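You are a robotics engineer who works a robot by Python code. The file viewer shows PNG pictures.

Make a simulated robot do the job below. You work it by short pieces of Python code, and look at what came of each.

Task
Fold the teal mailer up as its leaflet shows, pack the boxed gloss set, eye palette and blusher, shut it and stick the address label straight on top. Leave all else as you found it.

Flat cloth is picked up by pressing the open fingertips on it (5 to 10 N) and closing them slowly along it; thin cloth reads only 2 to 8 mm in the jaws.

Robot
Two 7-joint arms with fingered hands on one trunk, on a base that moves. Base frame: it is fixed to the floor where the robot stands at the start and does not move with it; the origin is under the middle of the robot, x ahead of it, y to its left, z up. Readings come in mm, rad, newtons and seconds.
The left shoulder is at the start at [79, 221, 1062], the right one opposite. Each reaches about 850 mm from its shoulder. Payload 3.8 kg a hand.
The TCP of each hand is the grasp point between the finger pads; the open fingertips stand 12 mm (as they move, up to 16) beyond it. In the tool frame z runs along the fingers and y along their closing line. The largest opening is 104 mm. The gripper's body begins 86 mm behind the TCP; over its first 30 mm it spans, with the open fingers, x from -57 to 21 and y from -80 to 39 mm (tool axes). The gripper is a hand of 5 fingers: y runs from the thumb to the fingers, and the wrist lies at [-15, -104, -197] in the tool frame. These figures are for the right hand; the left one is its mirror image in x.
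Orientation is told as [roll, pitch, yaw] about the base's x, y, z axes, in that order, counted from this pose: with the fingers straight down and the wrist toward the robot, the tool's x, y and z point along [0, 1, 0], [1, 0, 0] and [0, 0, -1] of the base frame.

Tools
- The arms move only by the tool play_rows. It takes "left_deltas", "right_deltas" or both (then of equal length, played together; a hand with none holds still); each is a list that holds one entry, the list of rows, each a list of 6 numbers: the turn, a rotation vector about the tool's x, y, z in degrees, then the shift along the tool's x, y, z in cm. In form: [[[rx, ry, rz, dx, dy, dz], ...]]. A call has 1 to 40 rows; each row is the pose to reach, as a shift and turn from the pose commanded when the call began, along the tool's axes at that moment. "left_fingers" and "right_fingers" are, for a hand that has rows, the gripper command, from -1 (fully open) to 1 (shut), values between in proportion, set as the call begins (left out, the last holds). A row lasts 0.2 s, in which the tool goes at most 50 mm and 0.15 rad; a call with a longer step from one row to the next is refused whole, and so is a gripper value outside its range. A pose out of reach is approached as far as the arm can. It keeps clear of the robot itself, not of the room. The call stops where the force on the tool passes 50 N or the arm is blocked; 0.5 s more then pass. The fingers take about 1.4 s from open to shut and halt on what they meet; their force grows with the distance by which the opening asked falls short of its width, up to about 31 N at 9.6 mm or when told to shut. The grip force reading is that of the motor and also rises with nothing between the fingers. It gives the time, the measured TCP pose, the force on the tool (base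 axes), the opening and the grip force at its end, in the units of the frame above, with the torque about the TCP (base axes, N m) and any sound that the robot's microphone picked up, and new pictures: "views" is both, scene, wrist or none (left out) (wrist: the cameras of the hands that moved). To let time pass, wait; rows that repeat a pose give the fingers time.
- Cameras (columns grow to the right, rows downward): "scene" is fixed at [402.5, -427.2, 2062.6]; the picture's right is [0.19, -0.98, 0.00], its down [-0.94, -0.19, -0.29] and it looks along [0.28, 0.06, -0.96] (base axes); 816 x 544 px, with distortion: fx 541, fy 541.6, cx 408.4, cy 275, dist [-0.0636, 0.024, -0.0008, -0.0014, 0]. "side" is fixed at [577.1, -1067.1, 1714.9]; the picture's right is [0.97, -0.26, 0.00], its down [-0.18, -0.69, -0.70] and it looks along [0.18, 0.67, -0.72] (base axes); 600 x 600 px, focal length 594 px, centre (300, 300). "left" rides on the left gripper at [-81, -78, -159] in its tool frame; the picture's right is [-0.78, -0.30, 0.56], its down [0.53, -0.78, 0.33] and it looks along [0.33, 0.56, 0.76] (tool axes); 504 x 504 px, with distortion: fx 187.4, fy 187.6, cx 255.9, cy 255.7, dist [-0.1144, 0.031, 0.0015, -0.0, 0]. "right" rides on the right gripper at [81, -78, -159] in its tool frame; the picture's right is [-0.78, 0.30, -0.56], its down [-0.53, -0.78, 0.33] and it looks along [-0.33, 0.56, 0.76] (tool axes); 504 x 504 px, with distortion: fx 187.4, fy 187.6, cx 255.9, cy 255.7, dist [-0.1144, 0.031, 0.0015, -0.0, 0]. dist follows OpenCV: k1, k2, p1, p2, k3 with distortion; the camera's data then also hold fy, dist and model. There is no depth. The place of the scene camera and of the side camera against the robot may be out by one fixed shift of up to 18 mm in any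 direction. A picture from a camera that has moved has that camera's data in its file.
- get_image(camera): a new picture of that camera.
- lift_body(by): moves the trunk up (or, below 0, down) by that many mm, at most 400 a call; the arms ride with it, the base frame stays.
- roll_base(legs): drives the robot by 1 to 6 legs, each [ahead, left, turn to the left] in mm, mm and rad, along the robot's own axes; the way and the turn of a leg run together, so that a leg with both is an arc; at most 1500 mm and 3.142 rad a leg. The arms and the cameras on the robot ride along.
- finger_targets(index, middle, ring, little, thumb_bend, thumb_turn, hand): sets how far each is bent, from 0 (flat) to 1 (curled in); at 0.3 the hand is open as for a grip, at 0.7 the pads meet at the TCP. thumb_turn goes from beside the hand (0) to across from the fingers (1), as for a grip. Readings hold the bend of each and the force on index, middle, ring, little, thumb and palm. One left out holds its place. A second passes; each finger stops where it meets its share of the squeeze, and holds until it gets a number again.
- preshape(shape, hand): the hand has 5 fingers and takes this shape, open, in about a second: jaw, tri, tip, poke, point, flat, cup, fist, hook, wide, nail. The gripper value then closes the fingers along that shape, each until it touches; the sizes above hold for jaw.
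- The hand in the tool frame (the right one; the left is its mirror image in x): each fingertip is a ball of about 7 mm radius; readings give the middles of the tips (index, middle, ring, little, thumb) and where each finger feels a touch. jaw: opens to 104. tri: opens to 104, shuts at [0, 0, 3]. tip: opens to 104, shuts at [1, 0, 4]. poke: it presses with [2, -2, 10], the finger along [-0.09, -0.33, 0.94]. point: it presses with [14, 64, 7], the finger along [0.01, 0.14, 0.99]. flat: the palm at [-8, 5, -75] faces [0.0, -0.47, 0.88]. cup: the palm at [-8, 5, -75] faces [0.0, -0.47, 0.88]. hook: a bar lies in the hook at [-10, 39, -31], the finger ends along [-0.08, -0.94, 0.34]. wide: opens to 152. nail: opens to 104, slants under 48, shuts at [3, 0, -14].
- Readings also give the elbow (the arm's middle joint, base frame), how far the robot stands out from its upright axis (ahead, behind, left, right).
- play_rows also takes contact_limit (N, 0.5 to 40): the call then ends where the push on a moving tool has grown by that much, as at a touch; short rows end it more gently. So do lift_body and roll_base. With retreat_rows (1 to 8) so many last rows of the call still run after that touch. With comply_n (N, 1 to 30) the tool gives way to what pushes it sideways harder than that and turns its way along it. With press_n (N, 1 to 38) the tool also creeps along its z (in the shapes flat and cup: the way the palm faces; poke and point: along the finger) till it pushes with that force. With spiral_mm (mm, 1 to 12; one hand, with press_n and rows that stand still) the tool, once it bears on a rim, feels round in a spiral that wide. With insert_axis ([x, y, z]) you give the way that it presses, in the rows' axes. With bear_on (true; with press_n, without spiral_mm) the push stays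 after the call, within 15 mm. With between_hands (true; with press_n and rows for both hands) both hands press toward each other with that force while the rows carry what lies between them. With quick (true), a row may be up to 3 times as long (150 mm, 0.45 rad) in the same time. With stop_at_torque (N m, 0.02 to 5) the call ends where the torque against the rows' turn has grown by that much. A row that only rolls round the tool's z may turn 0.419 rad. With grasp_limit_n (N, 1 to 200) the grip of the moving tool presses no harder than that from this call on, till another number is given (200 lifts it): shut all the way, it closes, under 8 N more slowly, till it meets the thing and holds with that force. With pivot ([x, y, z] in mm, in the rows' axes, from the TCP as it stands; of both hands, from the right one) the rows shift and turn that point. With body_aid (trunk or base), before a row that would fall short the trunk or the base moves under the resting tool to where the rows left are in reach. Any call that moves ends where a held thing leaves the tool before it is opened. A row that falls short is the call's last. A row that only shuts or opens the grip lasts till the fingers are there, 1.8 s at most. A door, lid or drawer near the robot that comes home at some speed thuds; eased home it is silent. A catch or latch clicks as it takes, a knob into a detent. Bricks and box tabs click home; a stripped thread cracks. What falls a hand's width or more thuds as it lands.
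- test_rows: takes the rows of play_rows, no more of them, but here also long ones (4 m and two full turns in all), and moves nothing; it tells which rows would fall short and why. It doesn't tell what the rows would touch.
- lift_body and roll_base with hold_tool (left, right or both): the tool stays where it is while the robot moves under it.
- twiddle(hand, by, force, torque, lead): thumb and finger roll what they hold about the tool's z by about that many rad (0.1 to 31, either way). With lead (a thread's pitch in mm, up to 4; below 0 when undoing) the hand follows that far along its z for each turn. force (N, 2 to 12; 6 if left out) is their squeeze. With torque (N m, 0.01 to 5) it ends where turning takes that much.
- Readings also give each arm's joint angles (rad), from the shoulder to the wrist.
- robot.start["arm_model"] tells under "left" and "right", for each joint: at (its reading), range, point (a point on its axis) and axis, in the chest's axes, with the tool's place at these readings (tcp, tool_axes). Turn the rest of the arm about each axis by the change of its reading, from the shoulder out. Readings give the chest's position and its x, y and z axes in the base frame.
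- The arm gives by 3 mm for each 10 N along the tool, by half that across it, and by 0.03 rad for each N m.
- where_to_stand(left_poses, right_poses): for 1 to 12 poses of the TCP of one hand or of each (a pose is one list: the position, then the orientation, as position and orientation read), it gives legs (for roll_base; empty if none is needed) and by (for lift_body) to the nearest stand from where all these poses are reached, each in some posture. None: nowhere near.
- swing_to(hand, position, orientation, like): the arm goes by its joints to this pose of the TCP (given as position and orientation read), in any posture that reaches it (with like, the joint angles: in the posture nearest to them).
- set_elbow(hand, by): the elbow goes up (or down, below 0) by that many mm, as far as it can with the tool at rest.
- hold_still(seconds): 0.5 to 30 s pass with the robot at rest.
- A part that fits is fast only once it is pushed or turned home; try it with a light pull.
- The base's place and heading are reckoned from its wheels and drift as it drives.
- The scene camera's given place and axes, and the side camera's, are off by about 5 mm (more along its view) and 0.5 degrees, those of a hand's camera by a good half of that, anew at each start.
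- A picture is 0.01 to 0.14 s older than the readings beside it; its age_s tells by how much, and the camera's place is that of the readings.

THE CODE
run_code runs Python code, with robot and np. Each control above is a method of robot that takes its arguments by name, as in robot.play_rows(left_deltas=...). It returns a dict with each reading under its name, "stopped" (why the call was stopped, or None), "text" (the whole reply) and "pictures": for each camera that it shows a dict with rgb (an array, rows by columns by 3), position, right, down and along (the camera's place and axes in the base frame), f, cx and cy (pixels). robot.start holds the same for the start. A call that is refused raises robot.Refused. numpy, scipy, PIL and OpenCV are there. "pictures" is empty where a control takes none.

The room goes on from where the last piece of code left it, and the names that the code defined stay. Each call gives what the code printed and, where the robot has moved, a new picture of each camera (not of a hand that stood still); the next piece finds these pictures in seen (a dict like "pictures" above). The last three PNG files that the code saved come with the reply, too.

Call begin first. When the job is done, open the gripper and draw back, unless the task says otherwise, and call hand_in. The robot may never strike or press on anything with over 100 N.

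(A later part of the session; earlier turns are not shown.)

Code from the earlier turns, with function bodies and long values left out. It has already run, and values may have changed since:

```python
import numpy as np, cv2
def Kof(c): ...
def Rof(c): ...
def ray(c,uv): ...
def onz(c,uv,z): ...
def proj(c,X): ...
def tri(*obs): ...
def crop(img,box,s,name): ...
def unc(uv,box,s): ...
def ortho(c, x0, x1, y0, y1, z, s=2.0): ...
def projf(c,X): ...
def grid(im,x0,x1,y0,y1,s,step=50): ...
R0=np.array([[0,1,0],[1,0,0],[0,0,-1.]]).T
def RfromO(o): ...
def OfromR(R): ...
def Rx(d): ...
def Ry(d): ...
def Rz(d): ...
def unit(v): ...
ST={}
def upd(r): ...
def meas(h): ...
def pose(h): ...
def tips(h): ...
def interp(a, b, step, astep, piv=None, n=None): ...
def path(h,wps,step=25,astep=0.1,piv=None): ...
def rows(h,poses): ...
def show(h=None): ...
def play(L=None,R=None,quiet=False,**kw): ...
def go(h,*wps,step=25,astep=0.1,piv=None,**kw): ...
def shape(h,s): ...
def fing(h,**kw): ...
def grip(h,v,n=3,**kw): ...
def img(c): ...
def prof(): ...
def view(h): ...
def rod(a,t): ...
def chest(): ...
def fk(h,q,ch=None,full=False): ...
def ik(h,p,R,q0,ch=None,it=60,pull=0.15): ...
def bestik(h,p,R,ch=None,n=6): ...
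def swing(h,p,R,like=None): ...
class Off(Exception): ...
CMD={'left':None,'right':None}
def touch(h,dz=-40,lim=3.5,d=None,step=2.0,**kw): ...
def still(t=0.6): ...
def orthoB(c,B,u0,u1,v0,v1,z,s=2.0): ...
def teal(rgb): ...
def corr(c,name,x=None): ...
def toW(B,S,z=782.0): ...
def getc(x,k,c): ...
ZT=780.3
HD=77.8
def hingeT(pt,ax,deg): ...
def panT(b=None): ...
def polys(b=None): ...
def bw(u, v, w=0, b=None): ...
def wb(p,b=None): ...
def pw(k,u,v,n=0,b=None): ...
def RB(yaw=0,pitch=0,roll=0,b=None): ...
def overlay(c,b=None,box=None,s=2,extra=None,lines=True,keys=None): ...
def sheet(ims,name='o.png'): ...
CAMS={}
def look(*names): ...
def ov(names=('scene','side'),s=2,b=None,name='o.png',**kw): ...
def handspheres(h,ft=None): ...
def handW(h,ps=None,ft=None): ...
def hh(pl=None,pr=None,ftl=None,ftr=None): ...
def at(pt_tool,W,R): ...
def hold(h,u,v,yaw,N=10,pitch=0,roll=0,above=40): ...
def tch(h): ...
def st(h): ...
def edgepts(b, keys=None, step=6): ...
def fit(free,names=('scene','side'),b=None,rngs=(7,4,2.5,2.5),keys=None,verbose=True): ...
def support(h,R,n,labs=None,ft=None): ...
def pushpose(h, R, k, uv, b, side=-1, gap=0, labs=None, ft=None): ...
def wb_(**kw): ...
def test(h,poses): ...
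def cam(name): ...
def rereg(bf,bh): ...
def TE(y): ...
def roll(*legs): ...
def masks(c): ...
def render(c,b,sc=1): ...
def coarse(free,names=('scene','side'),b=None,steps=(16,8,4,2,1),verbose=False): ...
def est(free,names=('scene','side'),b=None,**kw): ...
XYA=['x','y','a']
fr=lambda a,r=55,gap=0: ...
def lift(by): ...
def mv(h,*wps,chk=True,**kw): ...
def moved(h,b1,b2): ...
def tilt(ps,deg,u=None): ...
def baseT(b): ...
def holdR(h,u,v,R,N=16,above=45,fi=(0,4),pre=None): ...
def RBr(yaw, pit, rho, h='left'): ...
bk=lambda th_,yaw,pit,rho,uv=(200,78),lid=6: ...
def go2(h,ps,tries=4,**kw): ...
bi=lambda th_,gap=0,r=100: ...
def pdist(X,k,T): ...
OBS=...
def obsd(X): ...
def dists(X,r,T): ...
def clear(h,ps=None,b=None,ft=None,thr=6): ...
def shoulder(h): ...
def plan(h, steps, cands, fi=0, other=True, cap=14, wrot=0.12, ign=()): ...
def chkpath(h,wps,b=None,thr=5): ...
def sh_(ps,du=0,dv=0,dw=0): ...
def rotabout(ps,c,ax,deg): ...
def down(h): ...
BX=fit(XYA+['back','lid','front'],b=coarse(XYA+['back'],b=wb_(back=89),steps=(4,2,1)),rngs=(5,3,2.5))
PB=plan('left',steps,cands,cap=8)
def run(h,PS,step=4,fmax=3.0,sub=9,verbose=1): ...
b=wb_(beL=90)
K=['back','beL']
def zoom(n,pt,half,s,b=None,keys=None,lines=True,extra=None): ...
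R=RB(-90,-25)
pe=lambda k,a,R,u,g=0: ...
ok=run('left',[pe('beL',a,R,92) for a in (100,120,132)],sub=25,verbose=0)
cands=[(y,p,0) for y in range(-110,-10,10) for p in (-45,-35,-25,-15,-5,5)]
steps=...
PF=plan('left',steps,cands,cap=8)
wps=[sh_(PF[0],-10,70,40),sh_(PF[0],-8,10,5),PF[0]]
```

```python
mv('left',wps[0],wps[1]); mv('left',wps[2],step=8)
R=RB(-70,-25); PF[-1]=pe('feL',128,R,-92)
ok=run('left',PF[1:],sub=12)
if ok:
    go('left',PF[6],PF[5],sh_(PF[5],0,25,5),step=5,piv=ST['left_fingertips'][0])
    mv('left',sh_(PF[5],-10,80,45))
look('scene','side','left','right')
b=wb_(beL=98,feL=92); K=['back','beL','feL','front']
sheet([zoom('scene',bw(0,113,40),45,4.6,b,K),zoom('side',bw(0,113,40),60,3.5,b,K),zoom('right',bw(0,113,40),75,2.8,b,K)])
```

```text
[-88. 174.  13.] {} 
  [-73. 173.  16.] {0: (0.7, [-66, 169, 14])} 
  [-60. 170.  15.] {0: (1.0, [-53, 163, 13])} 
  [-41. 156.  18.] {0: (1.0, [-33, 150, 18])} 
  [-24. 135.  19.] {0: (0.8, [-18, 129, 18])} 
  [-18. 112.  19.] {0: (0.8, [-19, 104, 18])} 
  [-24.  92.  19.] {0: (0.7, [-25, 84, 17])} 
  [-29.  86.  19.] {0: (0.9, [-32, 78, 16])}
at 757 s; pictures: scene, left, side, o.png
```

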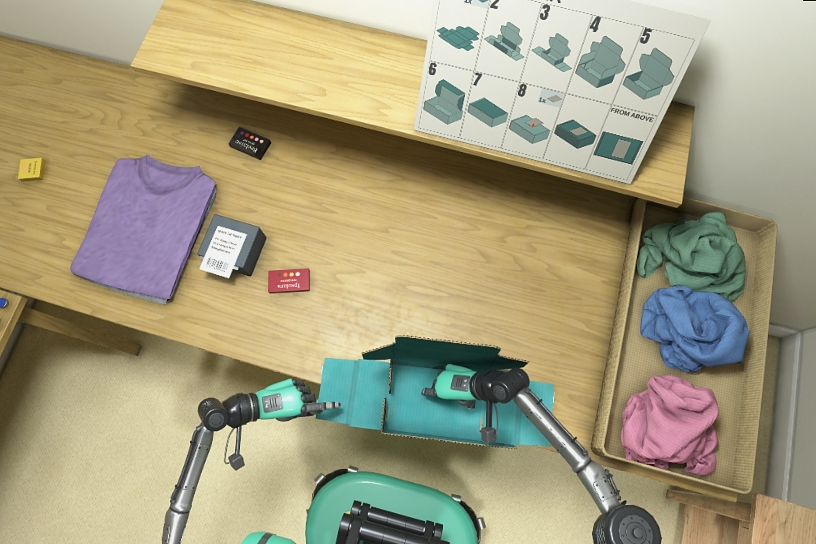

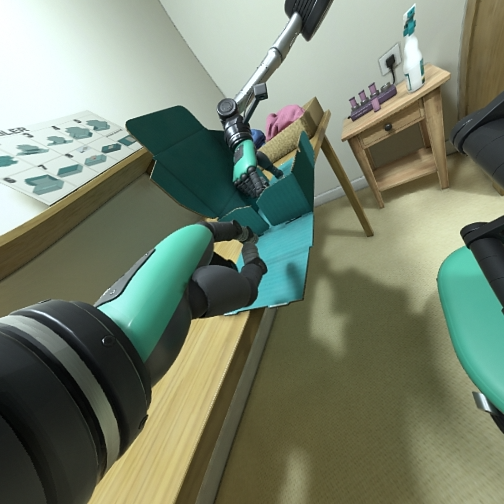

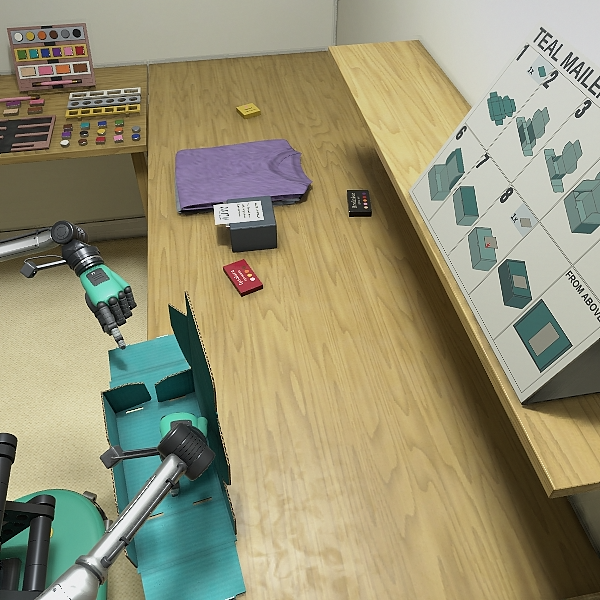

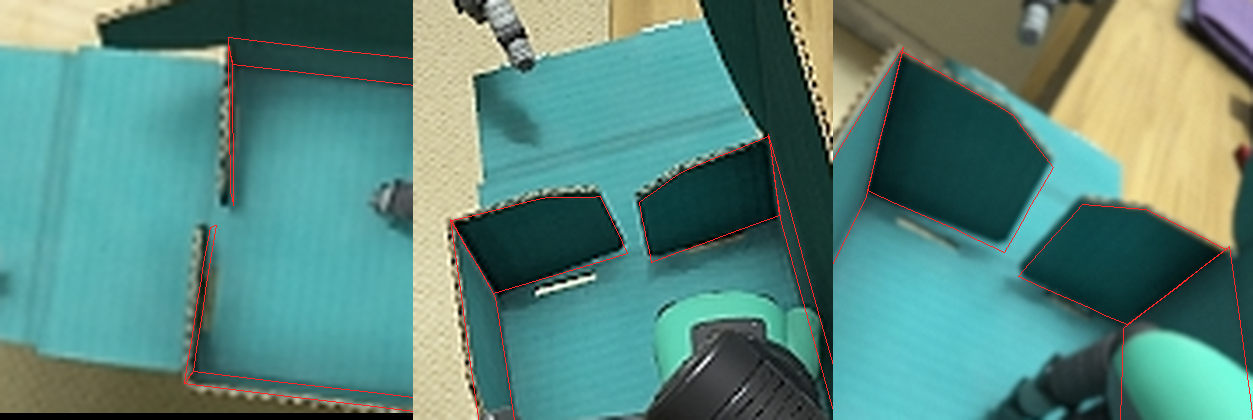

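```python
R=RB(-70,-25)
mv('left',sh_(PF[5],0,25,5))
ok=run('left',[pe('feL',a,R,-92) for a in (100,120,133)],sub=25,verbose=0)
go('left',PF[6],PF[5],sh_(PF[5],0,25,5),step=5,piv=ST['left_fingertips'][0])
mv('left',sh_(PF[5],-10,90,50),(bw(-20,260,150),RB(-90)))
BX.update(beL=96,feL=93,front=84,back=87)
shape('left','tip')
cur=meas('right'); CMD['right']=None
go('right',sh_(cur,-2,0,15),step=5,quiet=True)
cur=pose('right'); wps=[(bw(-15,-35,45),RB(90)),(bw(-25,-60,130),RB(80)),(bw(-40,-240,140),RB(70))]
print(chkpath('right',wps)); mv('right',*wps); shape('right','point')
look(); BX=fit(XYA+['back','lid','front'],b=coarse(XYA+['back'],steps=(4,2,1)),rngs=(5,3,2.5))
for u,lean in ((10,0),(18,0),(18,4),(14,6)):
    Rl=Rz(BX['a'])@Ry(lean)@Rz(-90)@R0; ps=(bw(u,30,11),Rl)
    print(u,lean,{k:v for k,v in clear('left',ps,wb_(back=87,lid=0),thr=8).items() if k[:4] not in('base','tabl')},np.round(ik('left',*ps,ST['left_joint angles'])[1:]))
```

```text
{}
fit {'x': 481.0, 'y': -488.4, 'a': 4.1, 'back': (88.4, 6), 'lid': (-1.0, 8), 'front': (85.5, 73)} n 389 med 0.29
10 0 {'beL:t4': 7, 'beL:th': 7, 'wingL:wrist': -4} [ 0. 40.]
18 0 {'lid:f3': 7, 'lid:palm': 7, 'beL:th': 8, 'wingL:wrist': -12} [ 0. 42.]
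18 4 {'back:f3': 4, 'back:palm': 6, 'lid:f3': 1, 'lid:wrist': -2, 'lid:palm': 1, 'tuck:wrist': 5, 'wingL:wrist': -24} [ 0. 45.]
14 6 {'back:f3': 5, 'back:palm': 6, 'lid:f3': 2, 'lid:wrist': -5, 'lid:palm': 1, 'tuck:wrist': 3, 'beL:t4': 8, 'beL:th': 8, 'wingL:wrist': -27} [ 0. 46.]
at 785 s; pictures: scene, right, left, side
```

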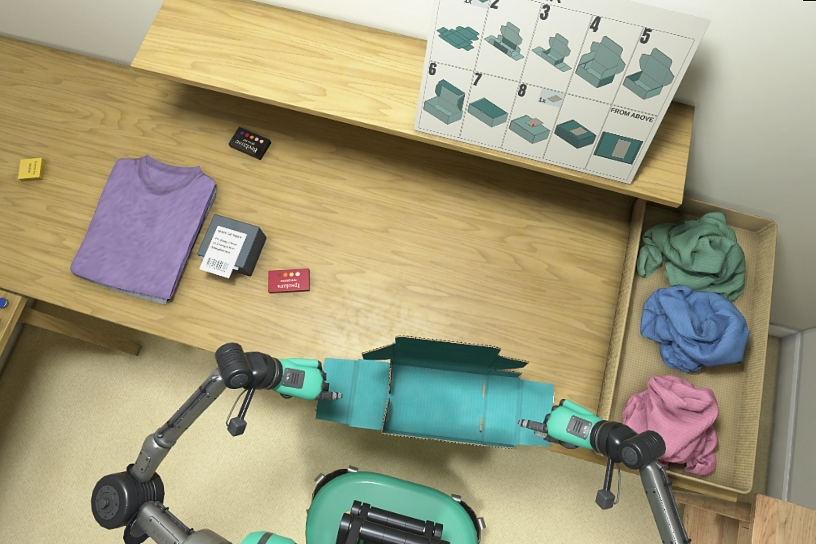

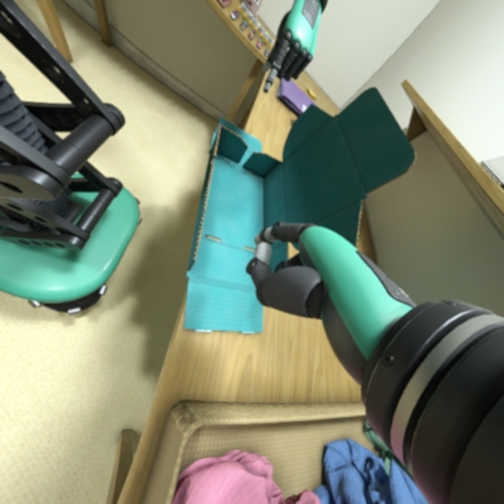

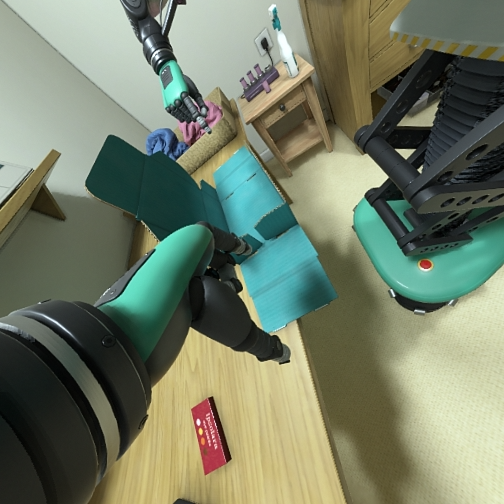

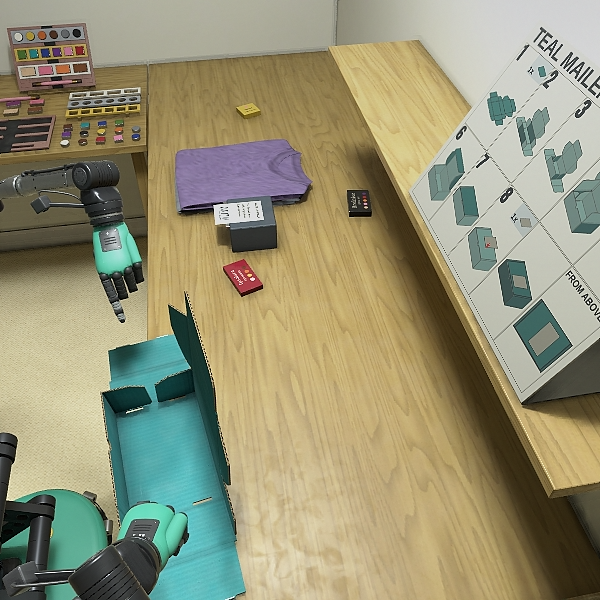

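```python
mv('left',(bw(-20,380,170),RB(-70)))
mv('right',(bw(-70,-100,140),RB(25)),(bw(-80,-10,125),RB(0)))
shape('right','tri'); grip('right',-0.1,4,quiet=True); print(ST['right_fingertips'])
Rg=RB(0,-3); g=pw('front',-HD-45,-8)
mv('right',(g+[0,0,65],Rg),(g,Rg))
r=grip('right',1,8,grasp_limit_n=14); st('right')
def boxpose(free=XYA,b=None,steps=(8,4,2,1)):
    look(); return fit(free,b=coarse(XYA,b=b,steps=steps),rngs=(5,3,2.5))
BX=boxpose()
for it in range(2):
    tg=wb_(x=TE(-415)+41,y=-415,a=-5.0)
    ps=moved('right',BX,tg); 
    if it==0: ps=(ps[0]+[0,0,0.7],ps[1])
    mv('right',ps,step=5,astep=0.015); BX=boxpose(b=tg); st('right')
    if abs(BX['a']+5)<2: break
```

```text
[[9.1, 35.4, 4.1], [-8.9, 35.6, 4.6], [-24.7, -7.1, -54.6], [-36.7, -8.2, -62.4], [0.4, -36.4, 3.1]]
R tips [[-76.8, -1.6, 41.0], [-90.0, -9.8, 40.8]] F [ 0.4  0.6 -0.1] ff [7.9, 5.8, 0.0, 0.0, 13.4, 0.0] touch {0: array([-82.4,  -0.6,  41. ]), 1: array([-81.5, -18.8,  41. ]), 4: array([-85.3,  -9.8,  42.2])}
fit {'x': 478.3, 'y': -488.2, 'a': 4.3} n 355 med 0.41
fit {'x': 495.5, 'y': -413.1, 'a': -5.9} n 507 med 0.61
R tips [[-72.6, -0.7, 42.4], [-85.7, -9.1, 42.2]] F [ 0.4 -0.5  0.7] ff [8.0, 5.5, 0.1, 0.0, 13.7, 0.0] touch {0: array([-77.6,  -0.5,  42.3]), 1: array([-78.2, -17.9,  43.2]), 4: array([-80.6,  -7.9,  42.8])}
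at 809 s; pictures: scene, right, left, side
```

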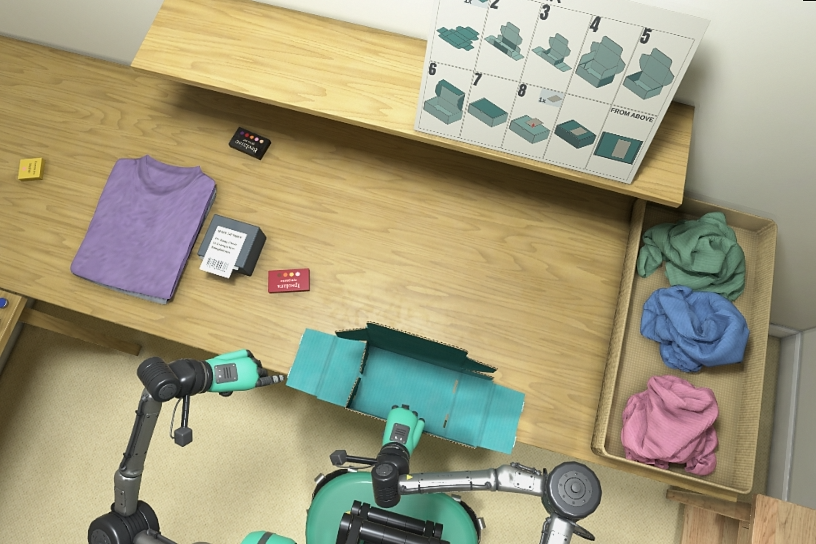

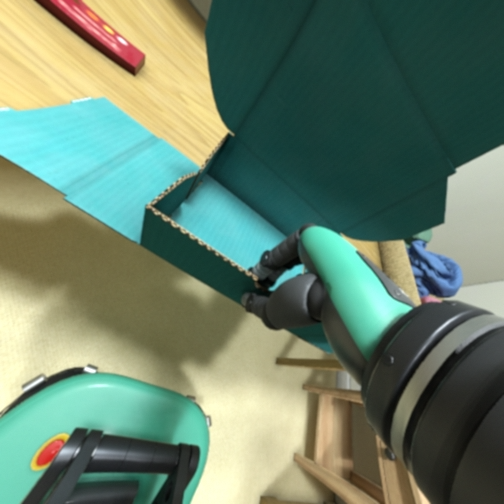

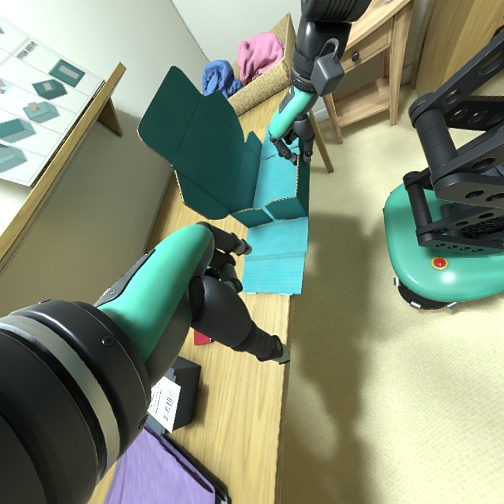

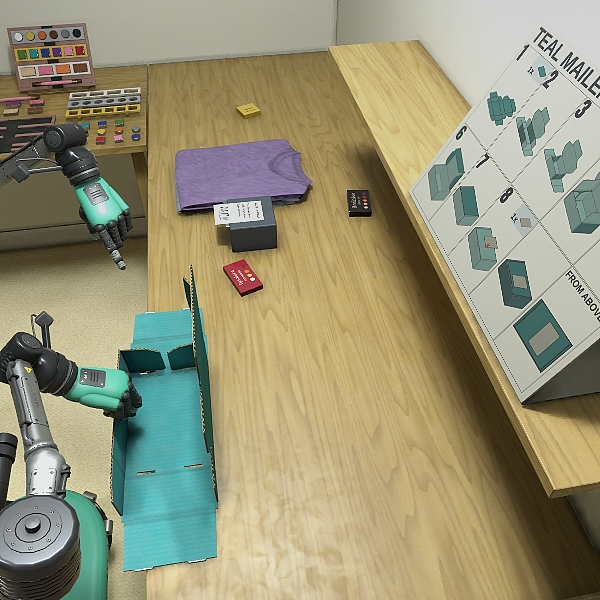

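```python
grip('right',-0.1,5,quiet=True)
cur=pose('right'); mv('right',sh_(cur,5,0,60),(bw(-40,-150,135),RB(40)),(bw(-40,-270,120),RB(70)))
shape('right','point')
BX=boxpose(XYA+['back','lid','front'])
Rl=RB(-90)
wps=[(bw(-25,200,130),Rl),(bw(-20,30,120),Rl),(bw(-15,30,40),Rl)]
print(chkpath('left',wps)); mv('left',*wps)
holdR('left',10,30,Rl,N=14,above=20)
BX=boxpose(XYA+['back','lid','front'],steps=(2,1))
cands=[(y,p,0) for y in range(20,120,10) for p in (-45,-35,-25,-15,-5,5)]
steps=[(wb_(beR=a),'beR',(92,-113.5-60),-1,g) for a,g in ((0,10),(0,0),(15,0),(30,0),(50,0),(75,0),(100,0),(116,0),(130,0))]
PB=plan('right',steps,cands,cap=8)
steps=[(wb_(feR=a,beR=95),'feR',(-92,-113.5-60),-1,g) for a,g in ((0,10),(0,0),(15,0),(30,0),(50,0),(75,0),(100,0),(116,0),(132,0))]
PF=plan('right',steps,cands,cap=8)
```

```text
fit {'x': 494.5, 'y': -413.3, 'a': -6.0, 'back': (85.6, 37), 'lid': (4.6, 85), 'front': (87.7, 72)} n 550 med 0.3
{}
L tips [[10.9, -30.3, 5.9], [11.4, 88.9, 7.4]] F [-1.8  1.2 11.8] ff [6.1, 0.0, 0.0, 0.0, 6.6, 0.0] touch {0: array([  9.6, -33.1,   0.7]), 4: array([ 8.8, 93.3,  1.6])}
fit {'x': 494.5, 'y': -413.6, 'a': -6.0, 'back': (85.8, 37), 'lid': (3.5, 84), 'front': (87.7, 72)} n 516 med 0.26
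0 (80, -5, 0) {'beR:f0': 5} hh 153 ik 0 54
0 (80, -5, 0) {'beR:f0': -5} hh 148 ik 0 54
15 (80, -5, 0) {'beR:f0': -2, 'outR:t0': 6} hh 141 ik 0 53
30 (80, -5, 0) {'beR:f0': 0} hh 132 ik 0 50
50 (80, -5, 0) {'beR:f0': 1} hh 117 ik 0 45
75 (80, -5, 0) {'beR:f0': 2} hh 94 ik 0 41
100 (80, -5, 0) {'beR:f0': 2} hh 68 ik 0 39
116 (70, -15, 0) {'beR:f0': 4} hh 52 ik 0 33
130 (70, -15, 0) {'beR:f0': 4} hh 41 ik 0 34
0 (60, -25, 0) {} hh 165 ik 0 2
0 (60, -25, 0) {'feR:f0': 2} hh 159 ik 12 0
15 (60, -25, 0) {'feR:f0': 3, 'outR:t0': 6} hh 151 ik 2 0
30 (60, -25, 0) {'feR:f0': 4} hh 140 ik 0 15
50 (60, -25, 0) {'feR:f0': 5} hh 123 ik 0 19
75 (60, -25, 0) {'feR:f0': 5} hh 98 ik 0 20
100 (60, -25, 0) {'feR:f0': 5} hh 72 ik 0 20
116 (60, -25, 0) {'feR:f0': 3} hh 58 ik 0 20
132 (60, -25, 0) {'feR:f0': 2} hh 48 ik 0 18
at 835 s; pictures: scene, right, left, side
```

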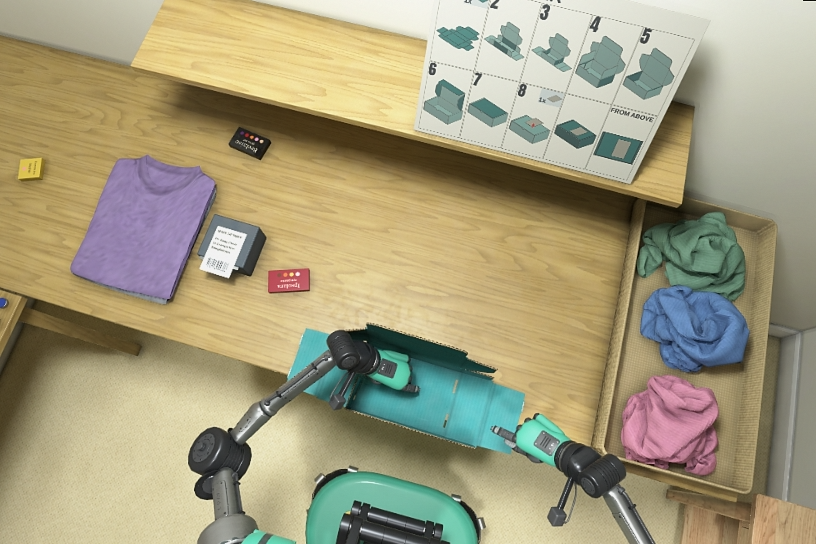

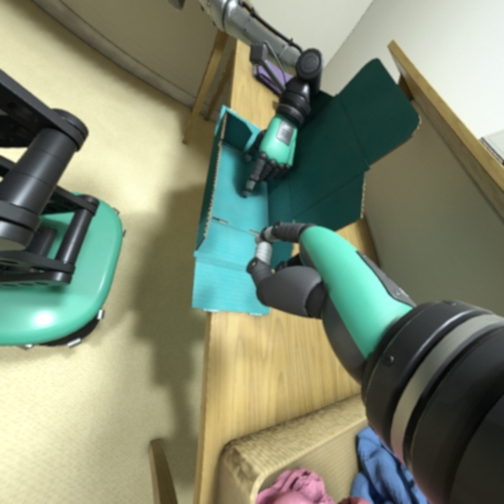

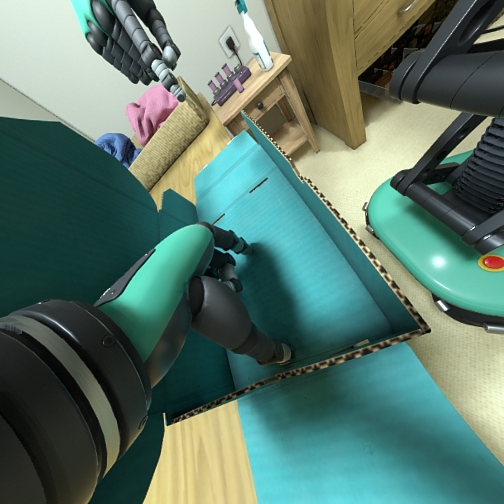

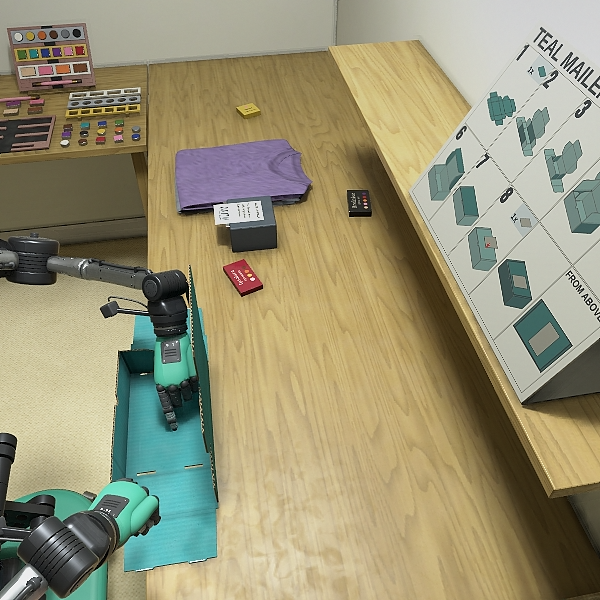

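```python
look('scene','left','right')
for z in (850,870,890):
    a,e=onz(CAMS['scene'],(595,425),z),onz(CAMS['scene'],(628,240),z)
    print(z,a,e)
pts=np.vstack([np.linspace(onz(CAMS['scene'],(595,425),z),onz(CAMS['scene'],(628,240),z),8) for z in (830,870,910)])
sheet([overlay(CAMS['right'],box=(190,360,400,504),s=2.5,lines=False,extra=pts),overlay(CAMS['left'],box=(100,60,240,200),s=2.6,lines=False,extra=pts),overlay(CAMS['scene'],box=(570,380,660,480),s=3.6,lines=False,extra=pts)])
```

```text
850 [ 490.1 -843.5  850. ] [ 940.7 -882.7  850. ]
870 [ 488.4 -837.   870. ] [ 931.7 -875.5  870. ]
890 [ 486.8 -830.5  890. ] [ 922.7 -868.4  890. ]
at 838 s; pictures: o.png
```

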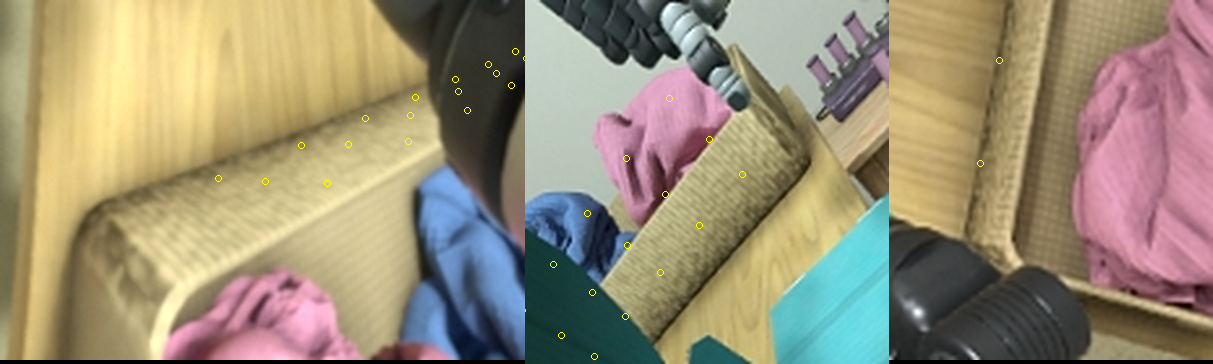

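```python
OBS['basket']=([712,-1092,ZT+50],[300,215,50]); OBS['cloths']=([712,-1120,ZT+90],[280,185,90])
cands=[(y,p,0) for y in range(60,110,10) for p in (-25,-18,-12)]
steps=[(wb_(beR=a),'beR',(92,-113.5-60),-1,g) for a,g in ((0,10),(0,0),(15,0),(30,0),(50,0),(75,0),(100,0),(116,0),(129,0))]
PB=plan('right',steps,cands,cap=10)
wps=[sh_(PB[0],-40,-60,90),sh_(PB[0],3,-25,40),PB[0]]
c=chkpath('right',wps); print(c)
if not c:
    mv('right',*wps[:2]); mv('right',wps[2],step=8)
    ok=run('right',PB[1:],sub=12)
    if ok:
        go('right',PB[6],PB[5],sh_(PB[5],0,-25,5),step=5,piv=ST['right_fingertips'][0])
        mv('right',sh_(PB[5],-25,-80,45))
```

```text
0 (90, -18, 0) {} hh 153 ik 0 42
0 (90, -18, 0) {'beR:f0': -1} hh 148 ik 0 42
15 (90, -18, 0) {'beR:f0': 0, 'outR:t0': 6} hh 141 ik 0 41
30 (90, -18, 0) {'beR:f0': 2} hh 132 ik 0 42
50 (90, -18, 0) {'beR:f0': 3} hh 117 ik 0 43
75 (80, -25, 0) {'beR:f0': 5} hh 94 ik 0 47
100 (80, -25, 0) {'beR:f0': 6} hh 68 ik 0 45
116 (80, -25, 0) {'beR:f0': 6} hh 52 ik 0 45
129 (80, -25, 0) {'beR:f0': 5} hh 41 ik 0 46
{}
  [  88. -172.   13.] {} 
  [  73. -174.   12.] {0: (0.8, [67, -172, 14])} 
  [  56. -168.   16.] {0: (1.1, [52, -162, 13])} 
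  [  38. -158.   16.] {0: (0.8, [34, -153, 14])} 
  [  21. -138.   18.] {0: (0.8, [18, -129, 15])} 
  [  19. -114.   19.] {0: (0.8, [24, -106, 16])} 
  [ 21. -95.  19.] {0: (0.6, [26, -87, 17])} 
  [ 30. -82.  17.] {0: (0.8, [34, -74, 16])}
at 875 s; pictures: scene, right, left, side
```

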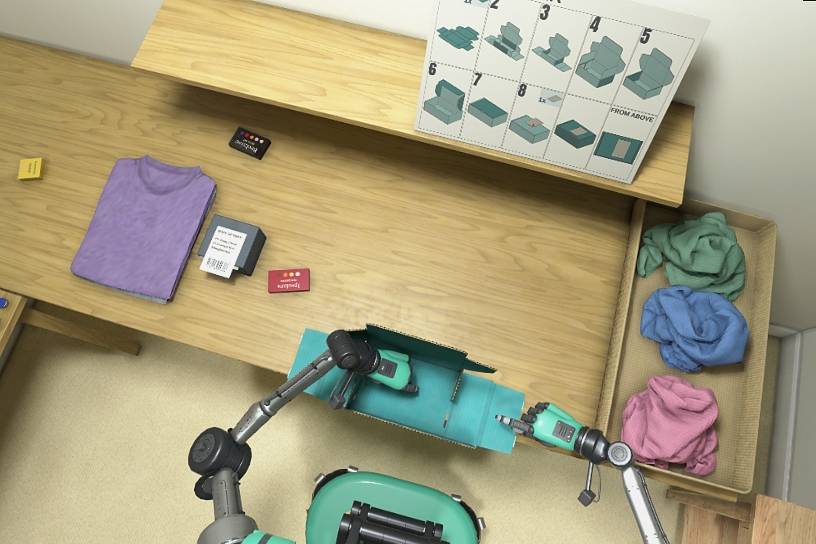

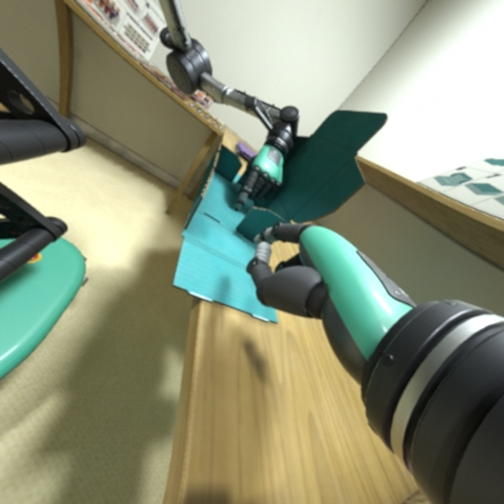

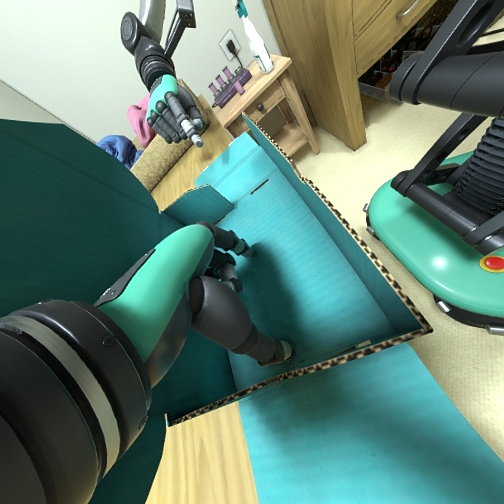

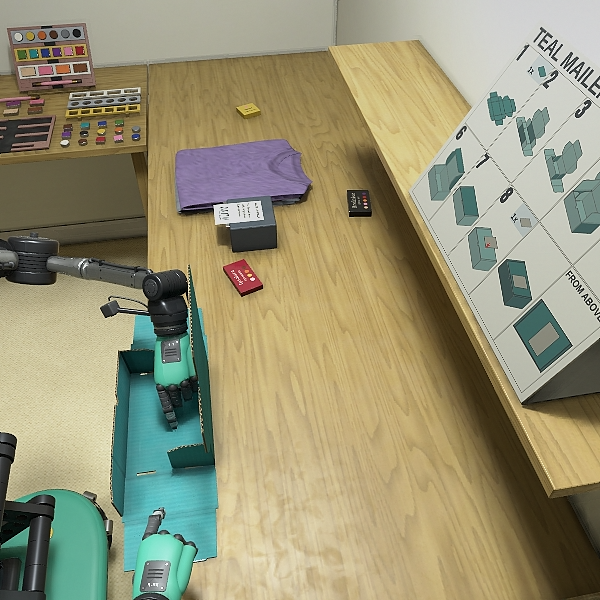

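```python
BX['beR']=95
cands=[(y,p,0) for y in (70,78) for p in (-25,-18)]
steps=[(wb_(feR=a),'feR',(-91,-113.5-60),-1,g) for a,g in ((0,10),(0,0),(15,0),(30,0),(50,0),(75,0),(100,0),(116,0),(131,0))]
PF=plan('right',steps,cands,cap=8)
wps=[sh_(PF[0],-5,-60,45),sh_(PF[0],-6,-10,5),PF[0]]
c=chkpath('right',wps); print(c)
if not c:
    mv('right',*wps[:2]); mv('right',wps[2],step=8)
    ok=run('right',PF[1:],sub=12)
    if ok:
        go('right',PF[6],PF[5],sh_(PF[5],0,-25,5),step=5,piv=ST['right_fingertips'][0])
        mv('right',sh_(PF[5],-10,-80,45))
look('scene','side','left','right')
b=wb_(beR=95,feR=93); K=['back','beL','feL','front','beR','feR']
sheet([zoom('scene',bw(0,0,40),80,3,b,K),zoom('side',bw(0,0,40),90,2.6,b,K),zoom('left',bw(0,-113,40),60,4,b,K)])
```

```text
0 (78, -25, 0) {} hh 167 ik 0 18
0 (78, -25, 0) {'feR:f0': 0} hh 161 ik 0 23
15 (78, -25, 0) {'feR:f0': 2, 'outR:t0': 5} hh 154 ik 0 28
30 (78, -25, 0) {'feR:f0': 3, 'outR:t0': 5} hh 143 ik 0 30
50 (78, -25, 0) {'feR:f0': 4} hh 126 ik 0 33
75 (78, -25, 0) {'feR:f0': 5} hh 102 ik 0 35
100 (78, -25, 0) {'feR:f0': 5} hh 75 ik 0 35
116 (78, -25, 0) {'feR:f0': 5} hh 61 ik 0 34
131 (78, -25, 0) {'feR:f0': 4} hh 51 ik 0 33
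{'cloths:wrist': 4}
at 878 s; pictures: o.png
```

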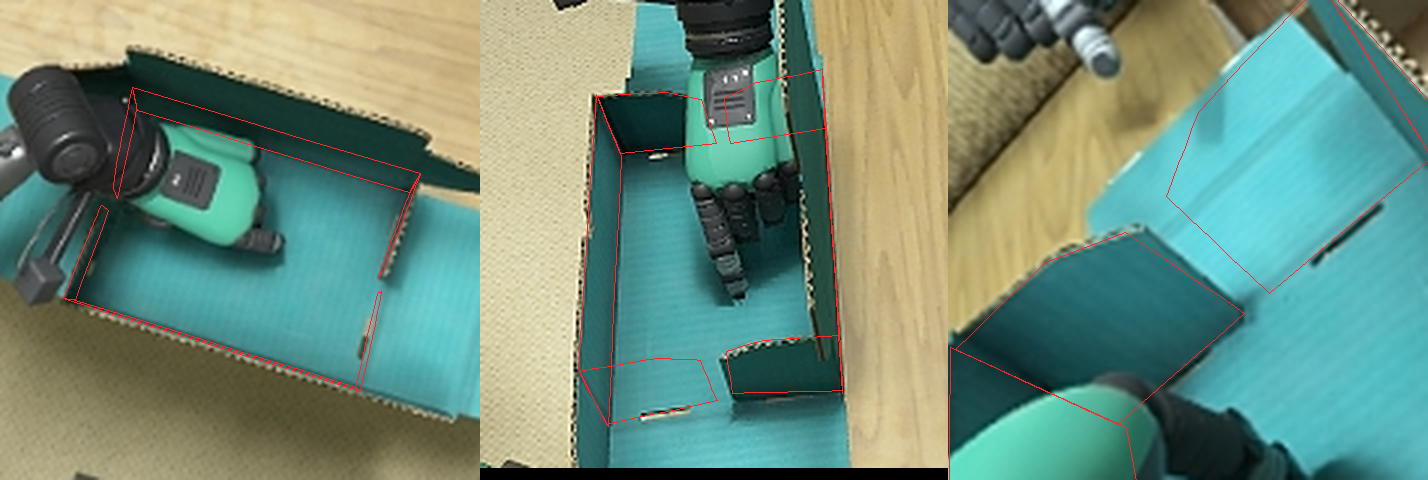

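```python
BX['beR']=92
wps=[sh_(PF[0],-5,-35,45),sh_(PF[0],-6,-10,8),PF[0]]
c=chkpath('right',wps); print(c)
if min(list(c.values())+[9])>2:
    mv('right',*wps[:2]); mv('right',wps[2],step=8)
    ok=run('right',PF[1:],sub=12)
    if ok:
        go('right',PF[6],PF[5],sh_(PF[5],0,-25,5),step=5,piv=ST['right_fingertips'][0])
        mv('right',sh_(PF[5],-20,-60,55))
look('scene','side','left','right')
b=wb_(beR=92,feR=93); K=['back','beL','feL','front','beR','feR']
sheet([zoom('scene',bw(0,0,40),80,3,b,K),zoom('side',bw(0,0,40),90,2.6,b,K),zoom('left',bw(0,-113,40),70,3.4,b,K)])
```

```text
{}
  [ -87. -173.   11.] {} 
  [ -70. -173.   13.] {0: (0.6, [-64, -172, 13])} 
  [ -57. -170.   13.] {0: (1.3, [-50, -162, 12])} 
  [ -39. -160.   14.] {0: (0.8, [-35, -152, 11])} 
  [ -25. -139.   15.] {0: (0.9, [-20, -132, 13])} 
  [ -16. -112.   16.] {0: (0.6, [-20, -104, 13])} 
  [-20. -96.  16.] {0: (0.6, [-23, -88, 14])} 
  [-27. -80.  12.] {0: (0.7, [-30, -73, 11])}
at 915 s; pictures: scene, right, side, o.png
```

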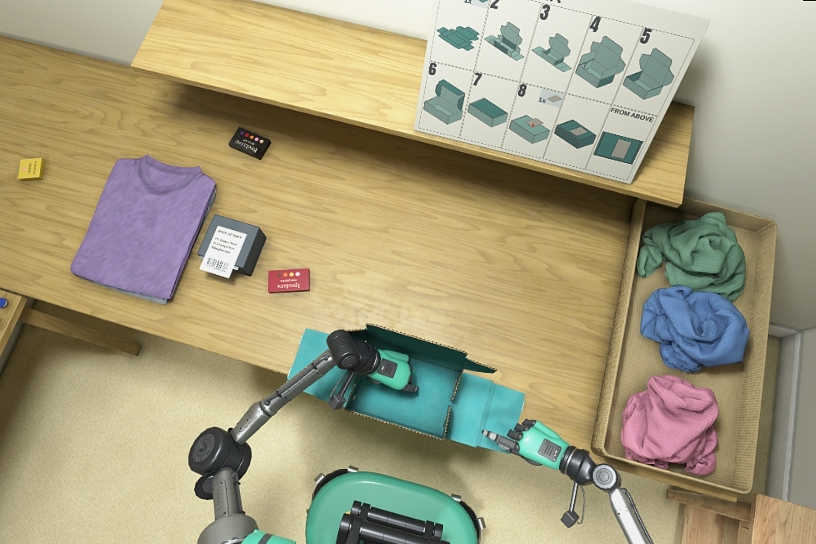

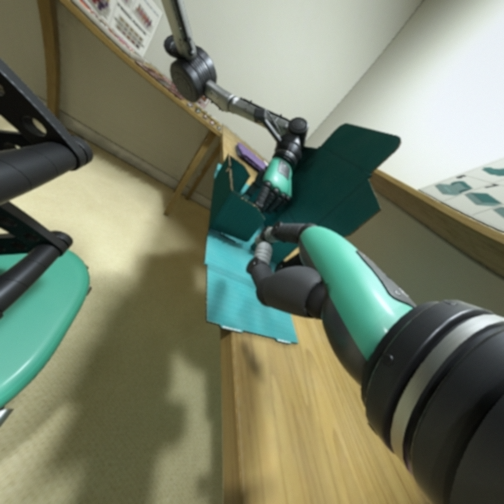

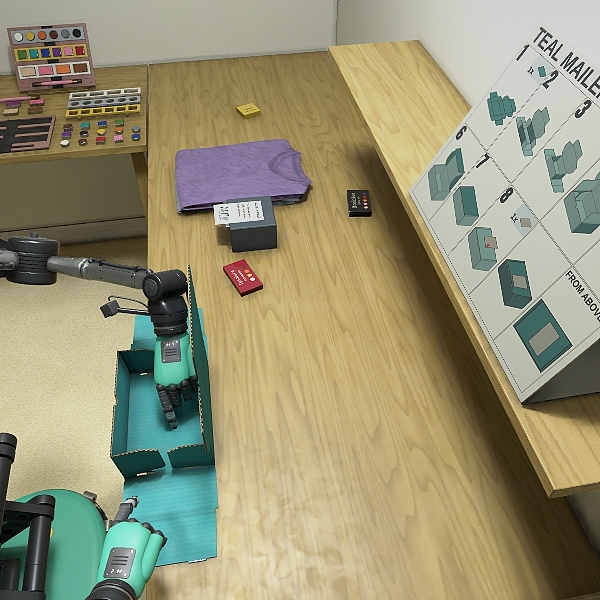

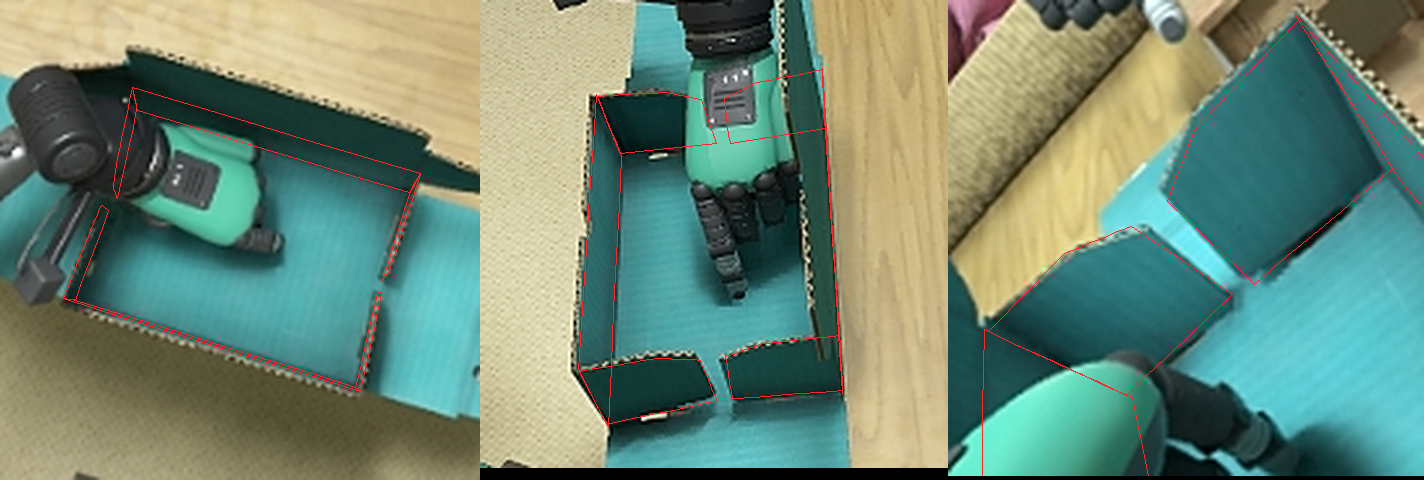

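```python
BX.update(feR=94,front=86,back=86,lid=3)
cands=[(y,p,0) for y in range(30,100,10) for p in (-65,-55,-45,-35,-25,-15)]
S_=[((0,0,0),(-60,-258),4),((0,0,0),(-60,-258),0),((8,4,4),(-59,-257),0),((20,9,8),(-52,-256),0),((35,10,9),(-40,-255),0),((52,10,9),(-30,-254),0),((70,10,9),(-25,-254),0),((88,12,10),(-25,-254),0)]
steps=[(wb_(outR=a[0],spR=a[1],inR=a[2]),'inR',uv,-1,g) for a,uv,g in S_]
PS=plan('right',steps,cands,cap=8)
wps=[sh_(PS[0],-35,-25,70),sh_(PS[0],-35,-25,0),PS[0]]
print(chkpath('right',wps),test('right',wps)[:200])
```

```text
0 (30, -65, 0) {'inR:f0': 0} hh 229 ik 622 0
0 (30, -65, 0) {'inR:f0': -3} hh 228 ik 0 23
4 (30, -65, 0) {'inR:f0': -2} hh 226 ik 0 20
8 (30, -65, 0) {'inR:f0': 0} hh 214 ik 0 21
9 (30, -65, 0) {'inR:f0': 2} hh 194 ik 0 20
9 (30, -65, 0) {'inR:f0': 4} hh 170 ik 0 15
9 (30, -65, 0) {'inR:f0': 5} hh 139 ik 0 12
10 (30, -65, 0) {'inR:f0': 6} hh 98 ik 0 12
{'inR:t0': 4, 'inR:f0': 0} every row is in reach
right fingertips at the last pose, as now bent (base frame): [[408.0, -665.0, 769.0], [343.0, -719.0, 730.0], [343.0, -736.0, 730.0], [344.0, -748.0, 731.0], [371.0, -676.0, 751.
at 917 s; pictures: scene, side
```

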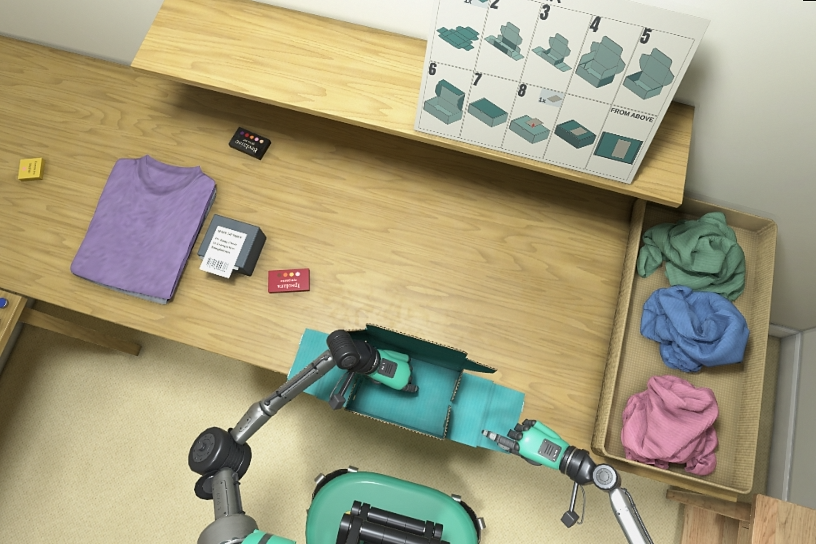

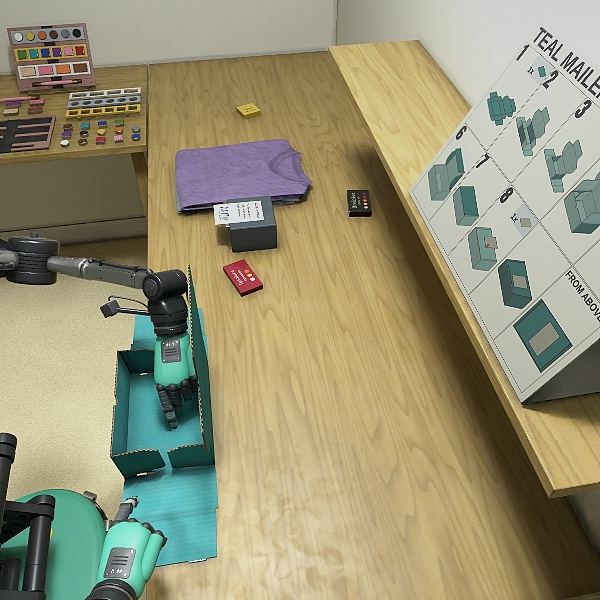

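```python
O_=[(35,-62),(35,-62),(35,-62),(38,-60),(45,-55),(52,-50),(60,-42),(68,-35)]
S_[0]=((0,0,0),(-60,-258),9)
PS=[pushpose('right',RB(*o),'inR',uv,wb_(outR=a[0],spR=a[1],inR=a[2]),gap=g,labs=['t0']) for (a,uv,g),o in zip(S_,O_)]
for ps,(b,*_) in zip(PS,steps): print({k:v for k,v in clear('right',ps,b).items() if k[:3]!='inR'},end=' ')
wps=[sh_(PS[0],-35,-25,70),sh_(PS[0],-35,-25,0),PS[0]]
print(chkpath('right',wps)); mv('right',*wps[:2]); mv('right',wps[2],step=8); show('right')
ok=run('right',PS[1:],sub=15,step=5)
look('scene','side','left','right'); b=wb_(outR=88,spR=12,inR=10); K=['outR','spR','inR','beR','feR']
sheet([zoom('scene',bw(0,-113,70),60,3.5,b,K),zoom('side',bw(0,-113,70),90,2.4,b,K),zoom('right',bw(0,-113,70),110,2,b,K)])
```

```text
{} {} {} {} {} {} {} {} {'inR:f0': 3}
R p [ 389.6 -688.2  706.6] o [  0.1 -62.2  29. ] F [0.  0.1 0.2] open 95.9 ff [0.0, 0.0, 0.0, 0.0, 0.0, 0.0] q [ -25   10   14  101  137  -55 -125]
  [ -60. -257.   -7.] {} 
  [ -59. -254.   19.] {0: (0.8, [-69, -262, 32])} 
  [ -53. -244.   54.] {0: (0.8, [-56, -239, 60])} 
  [ -42. -222.   88.] {0: (1.0, [-40, -214, 90])} 
  [ -30. -194.  113.] {0: (0.8, [-30, -185, 112])} 
  [ -25. -154.  133.] {0: (0.7, [-26, -145, 132])} 
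  [ -26. -110.  136.] {0: (1.3, [-26, -101, 134])}
at 954 s; pictures: scene, right, side, o.png
```

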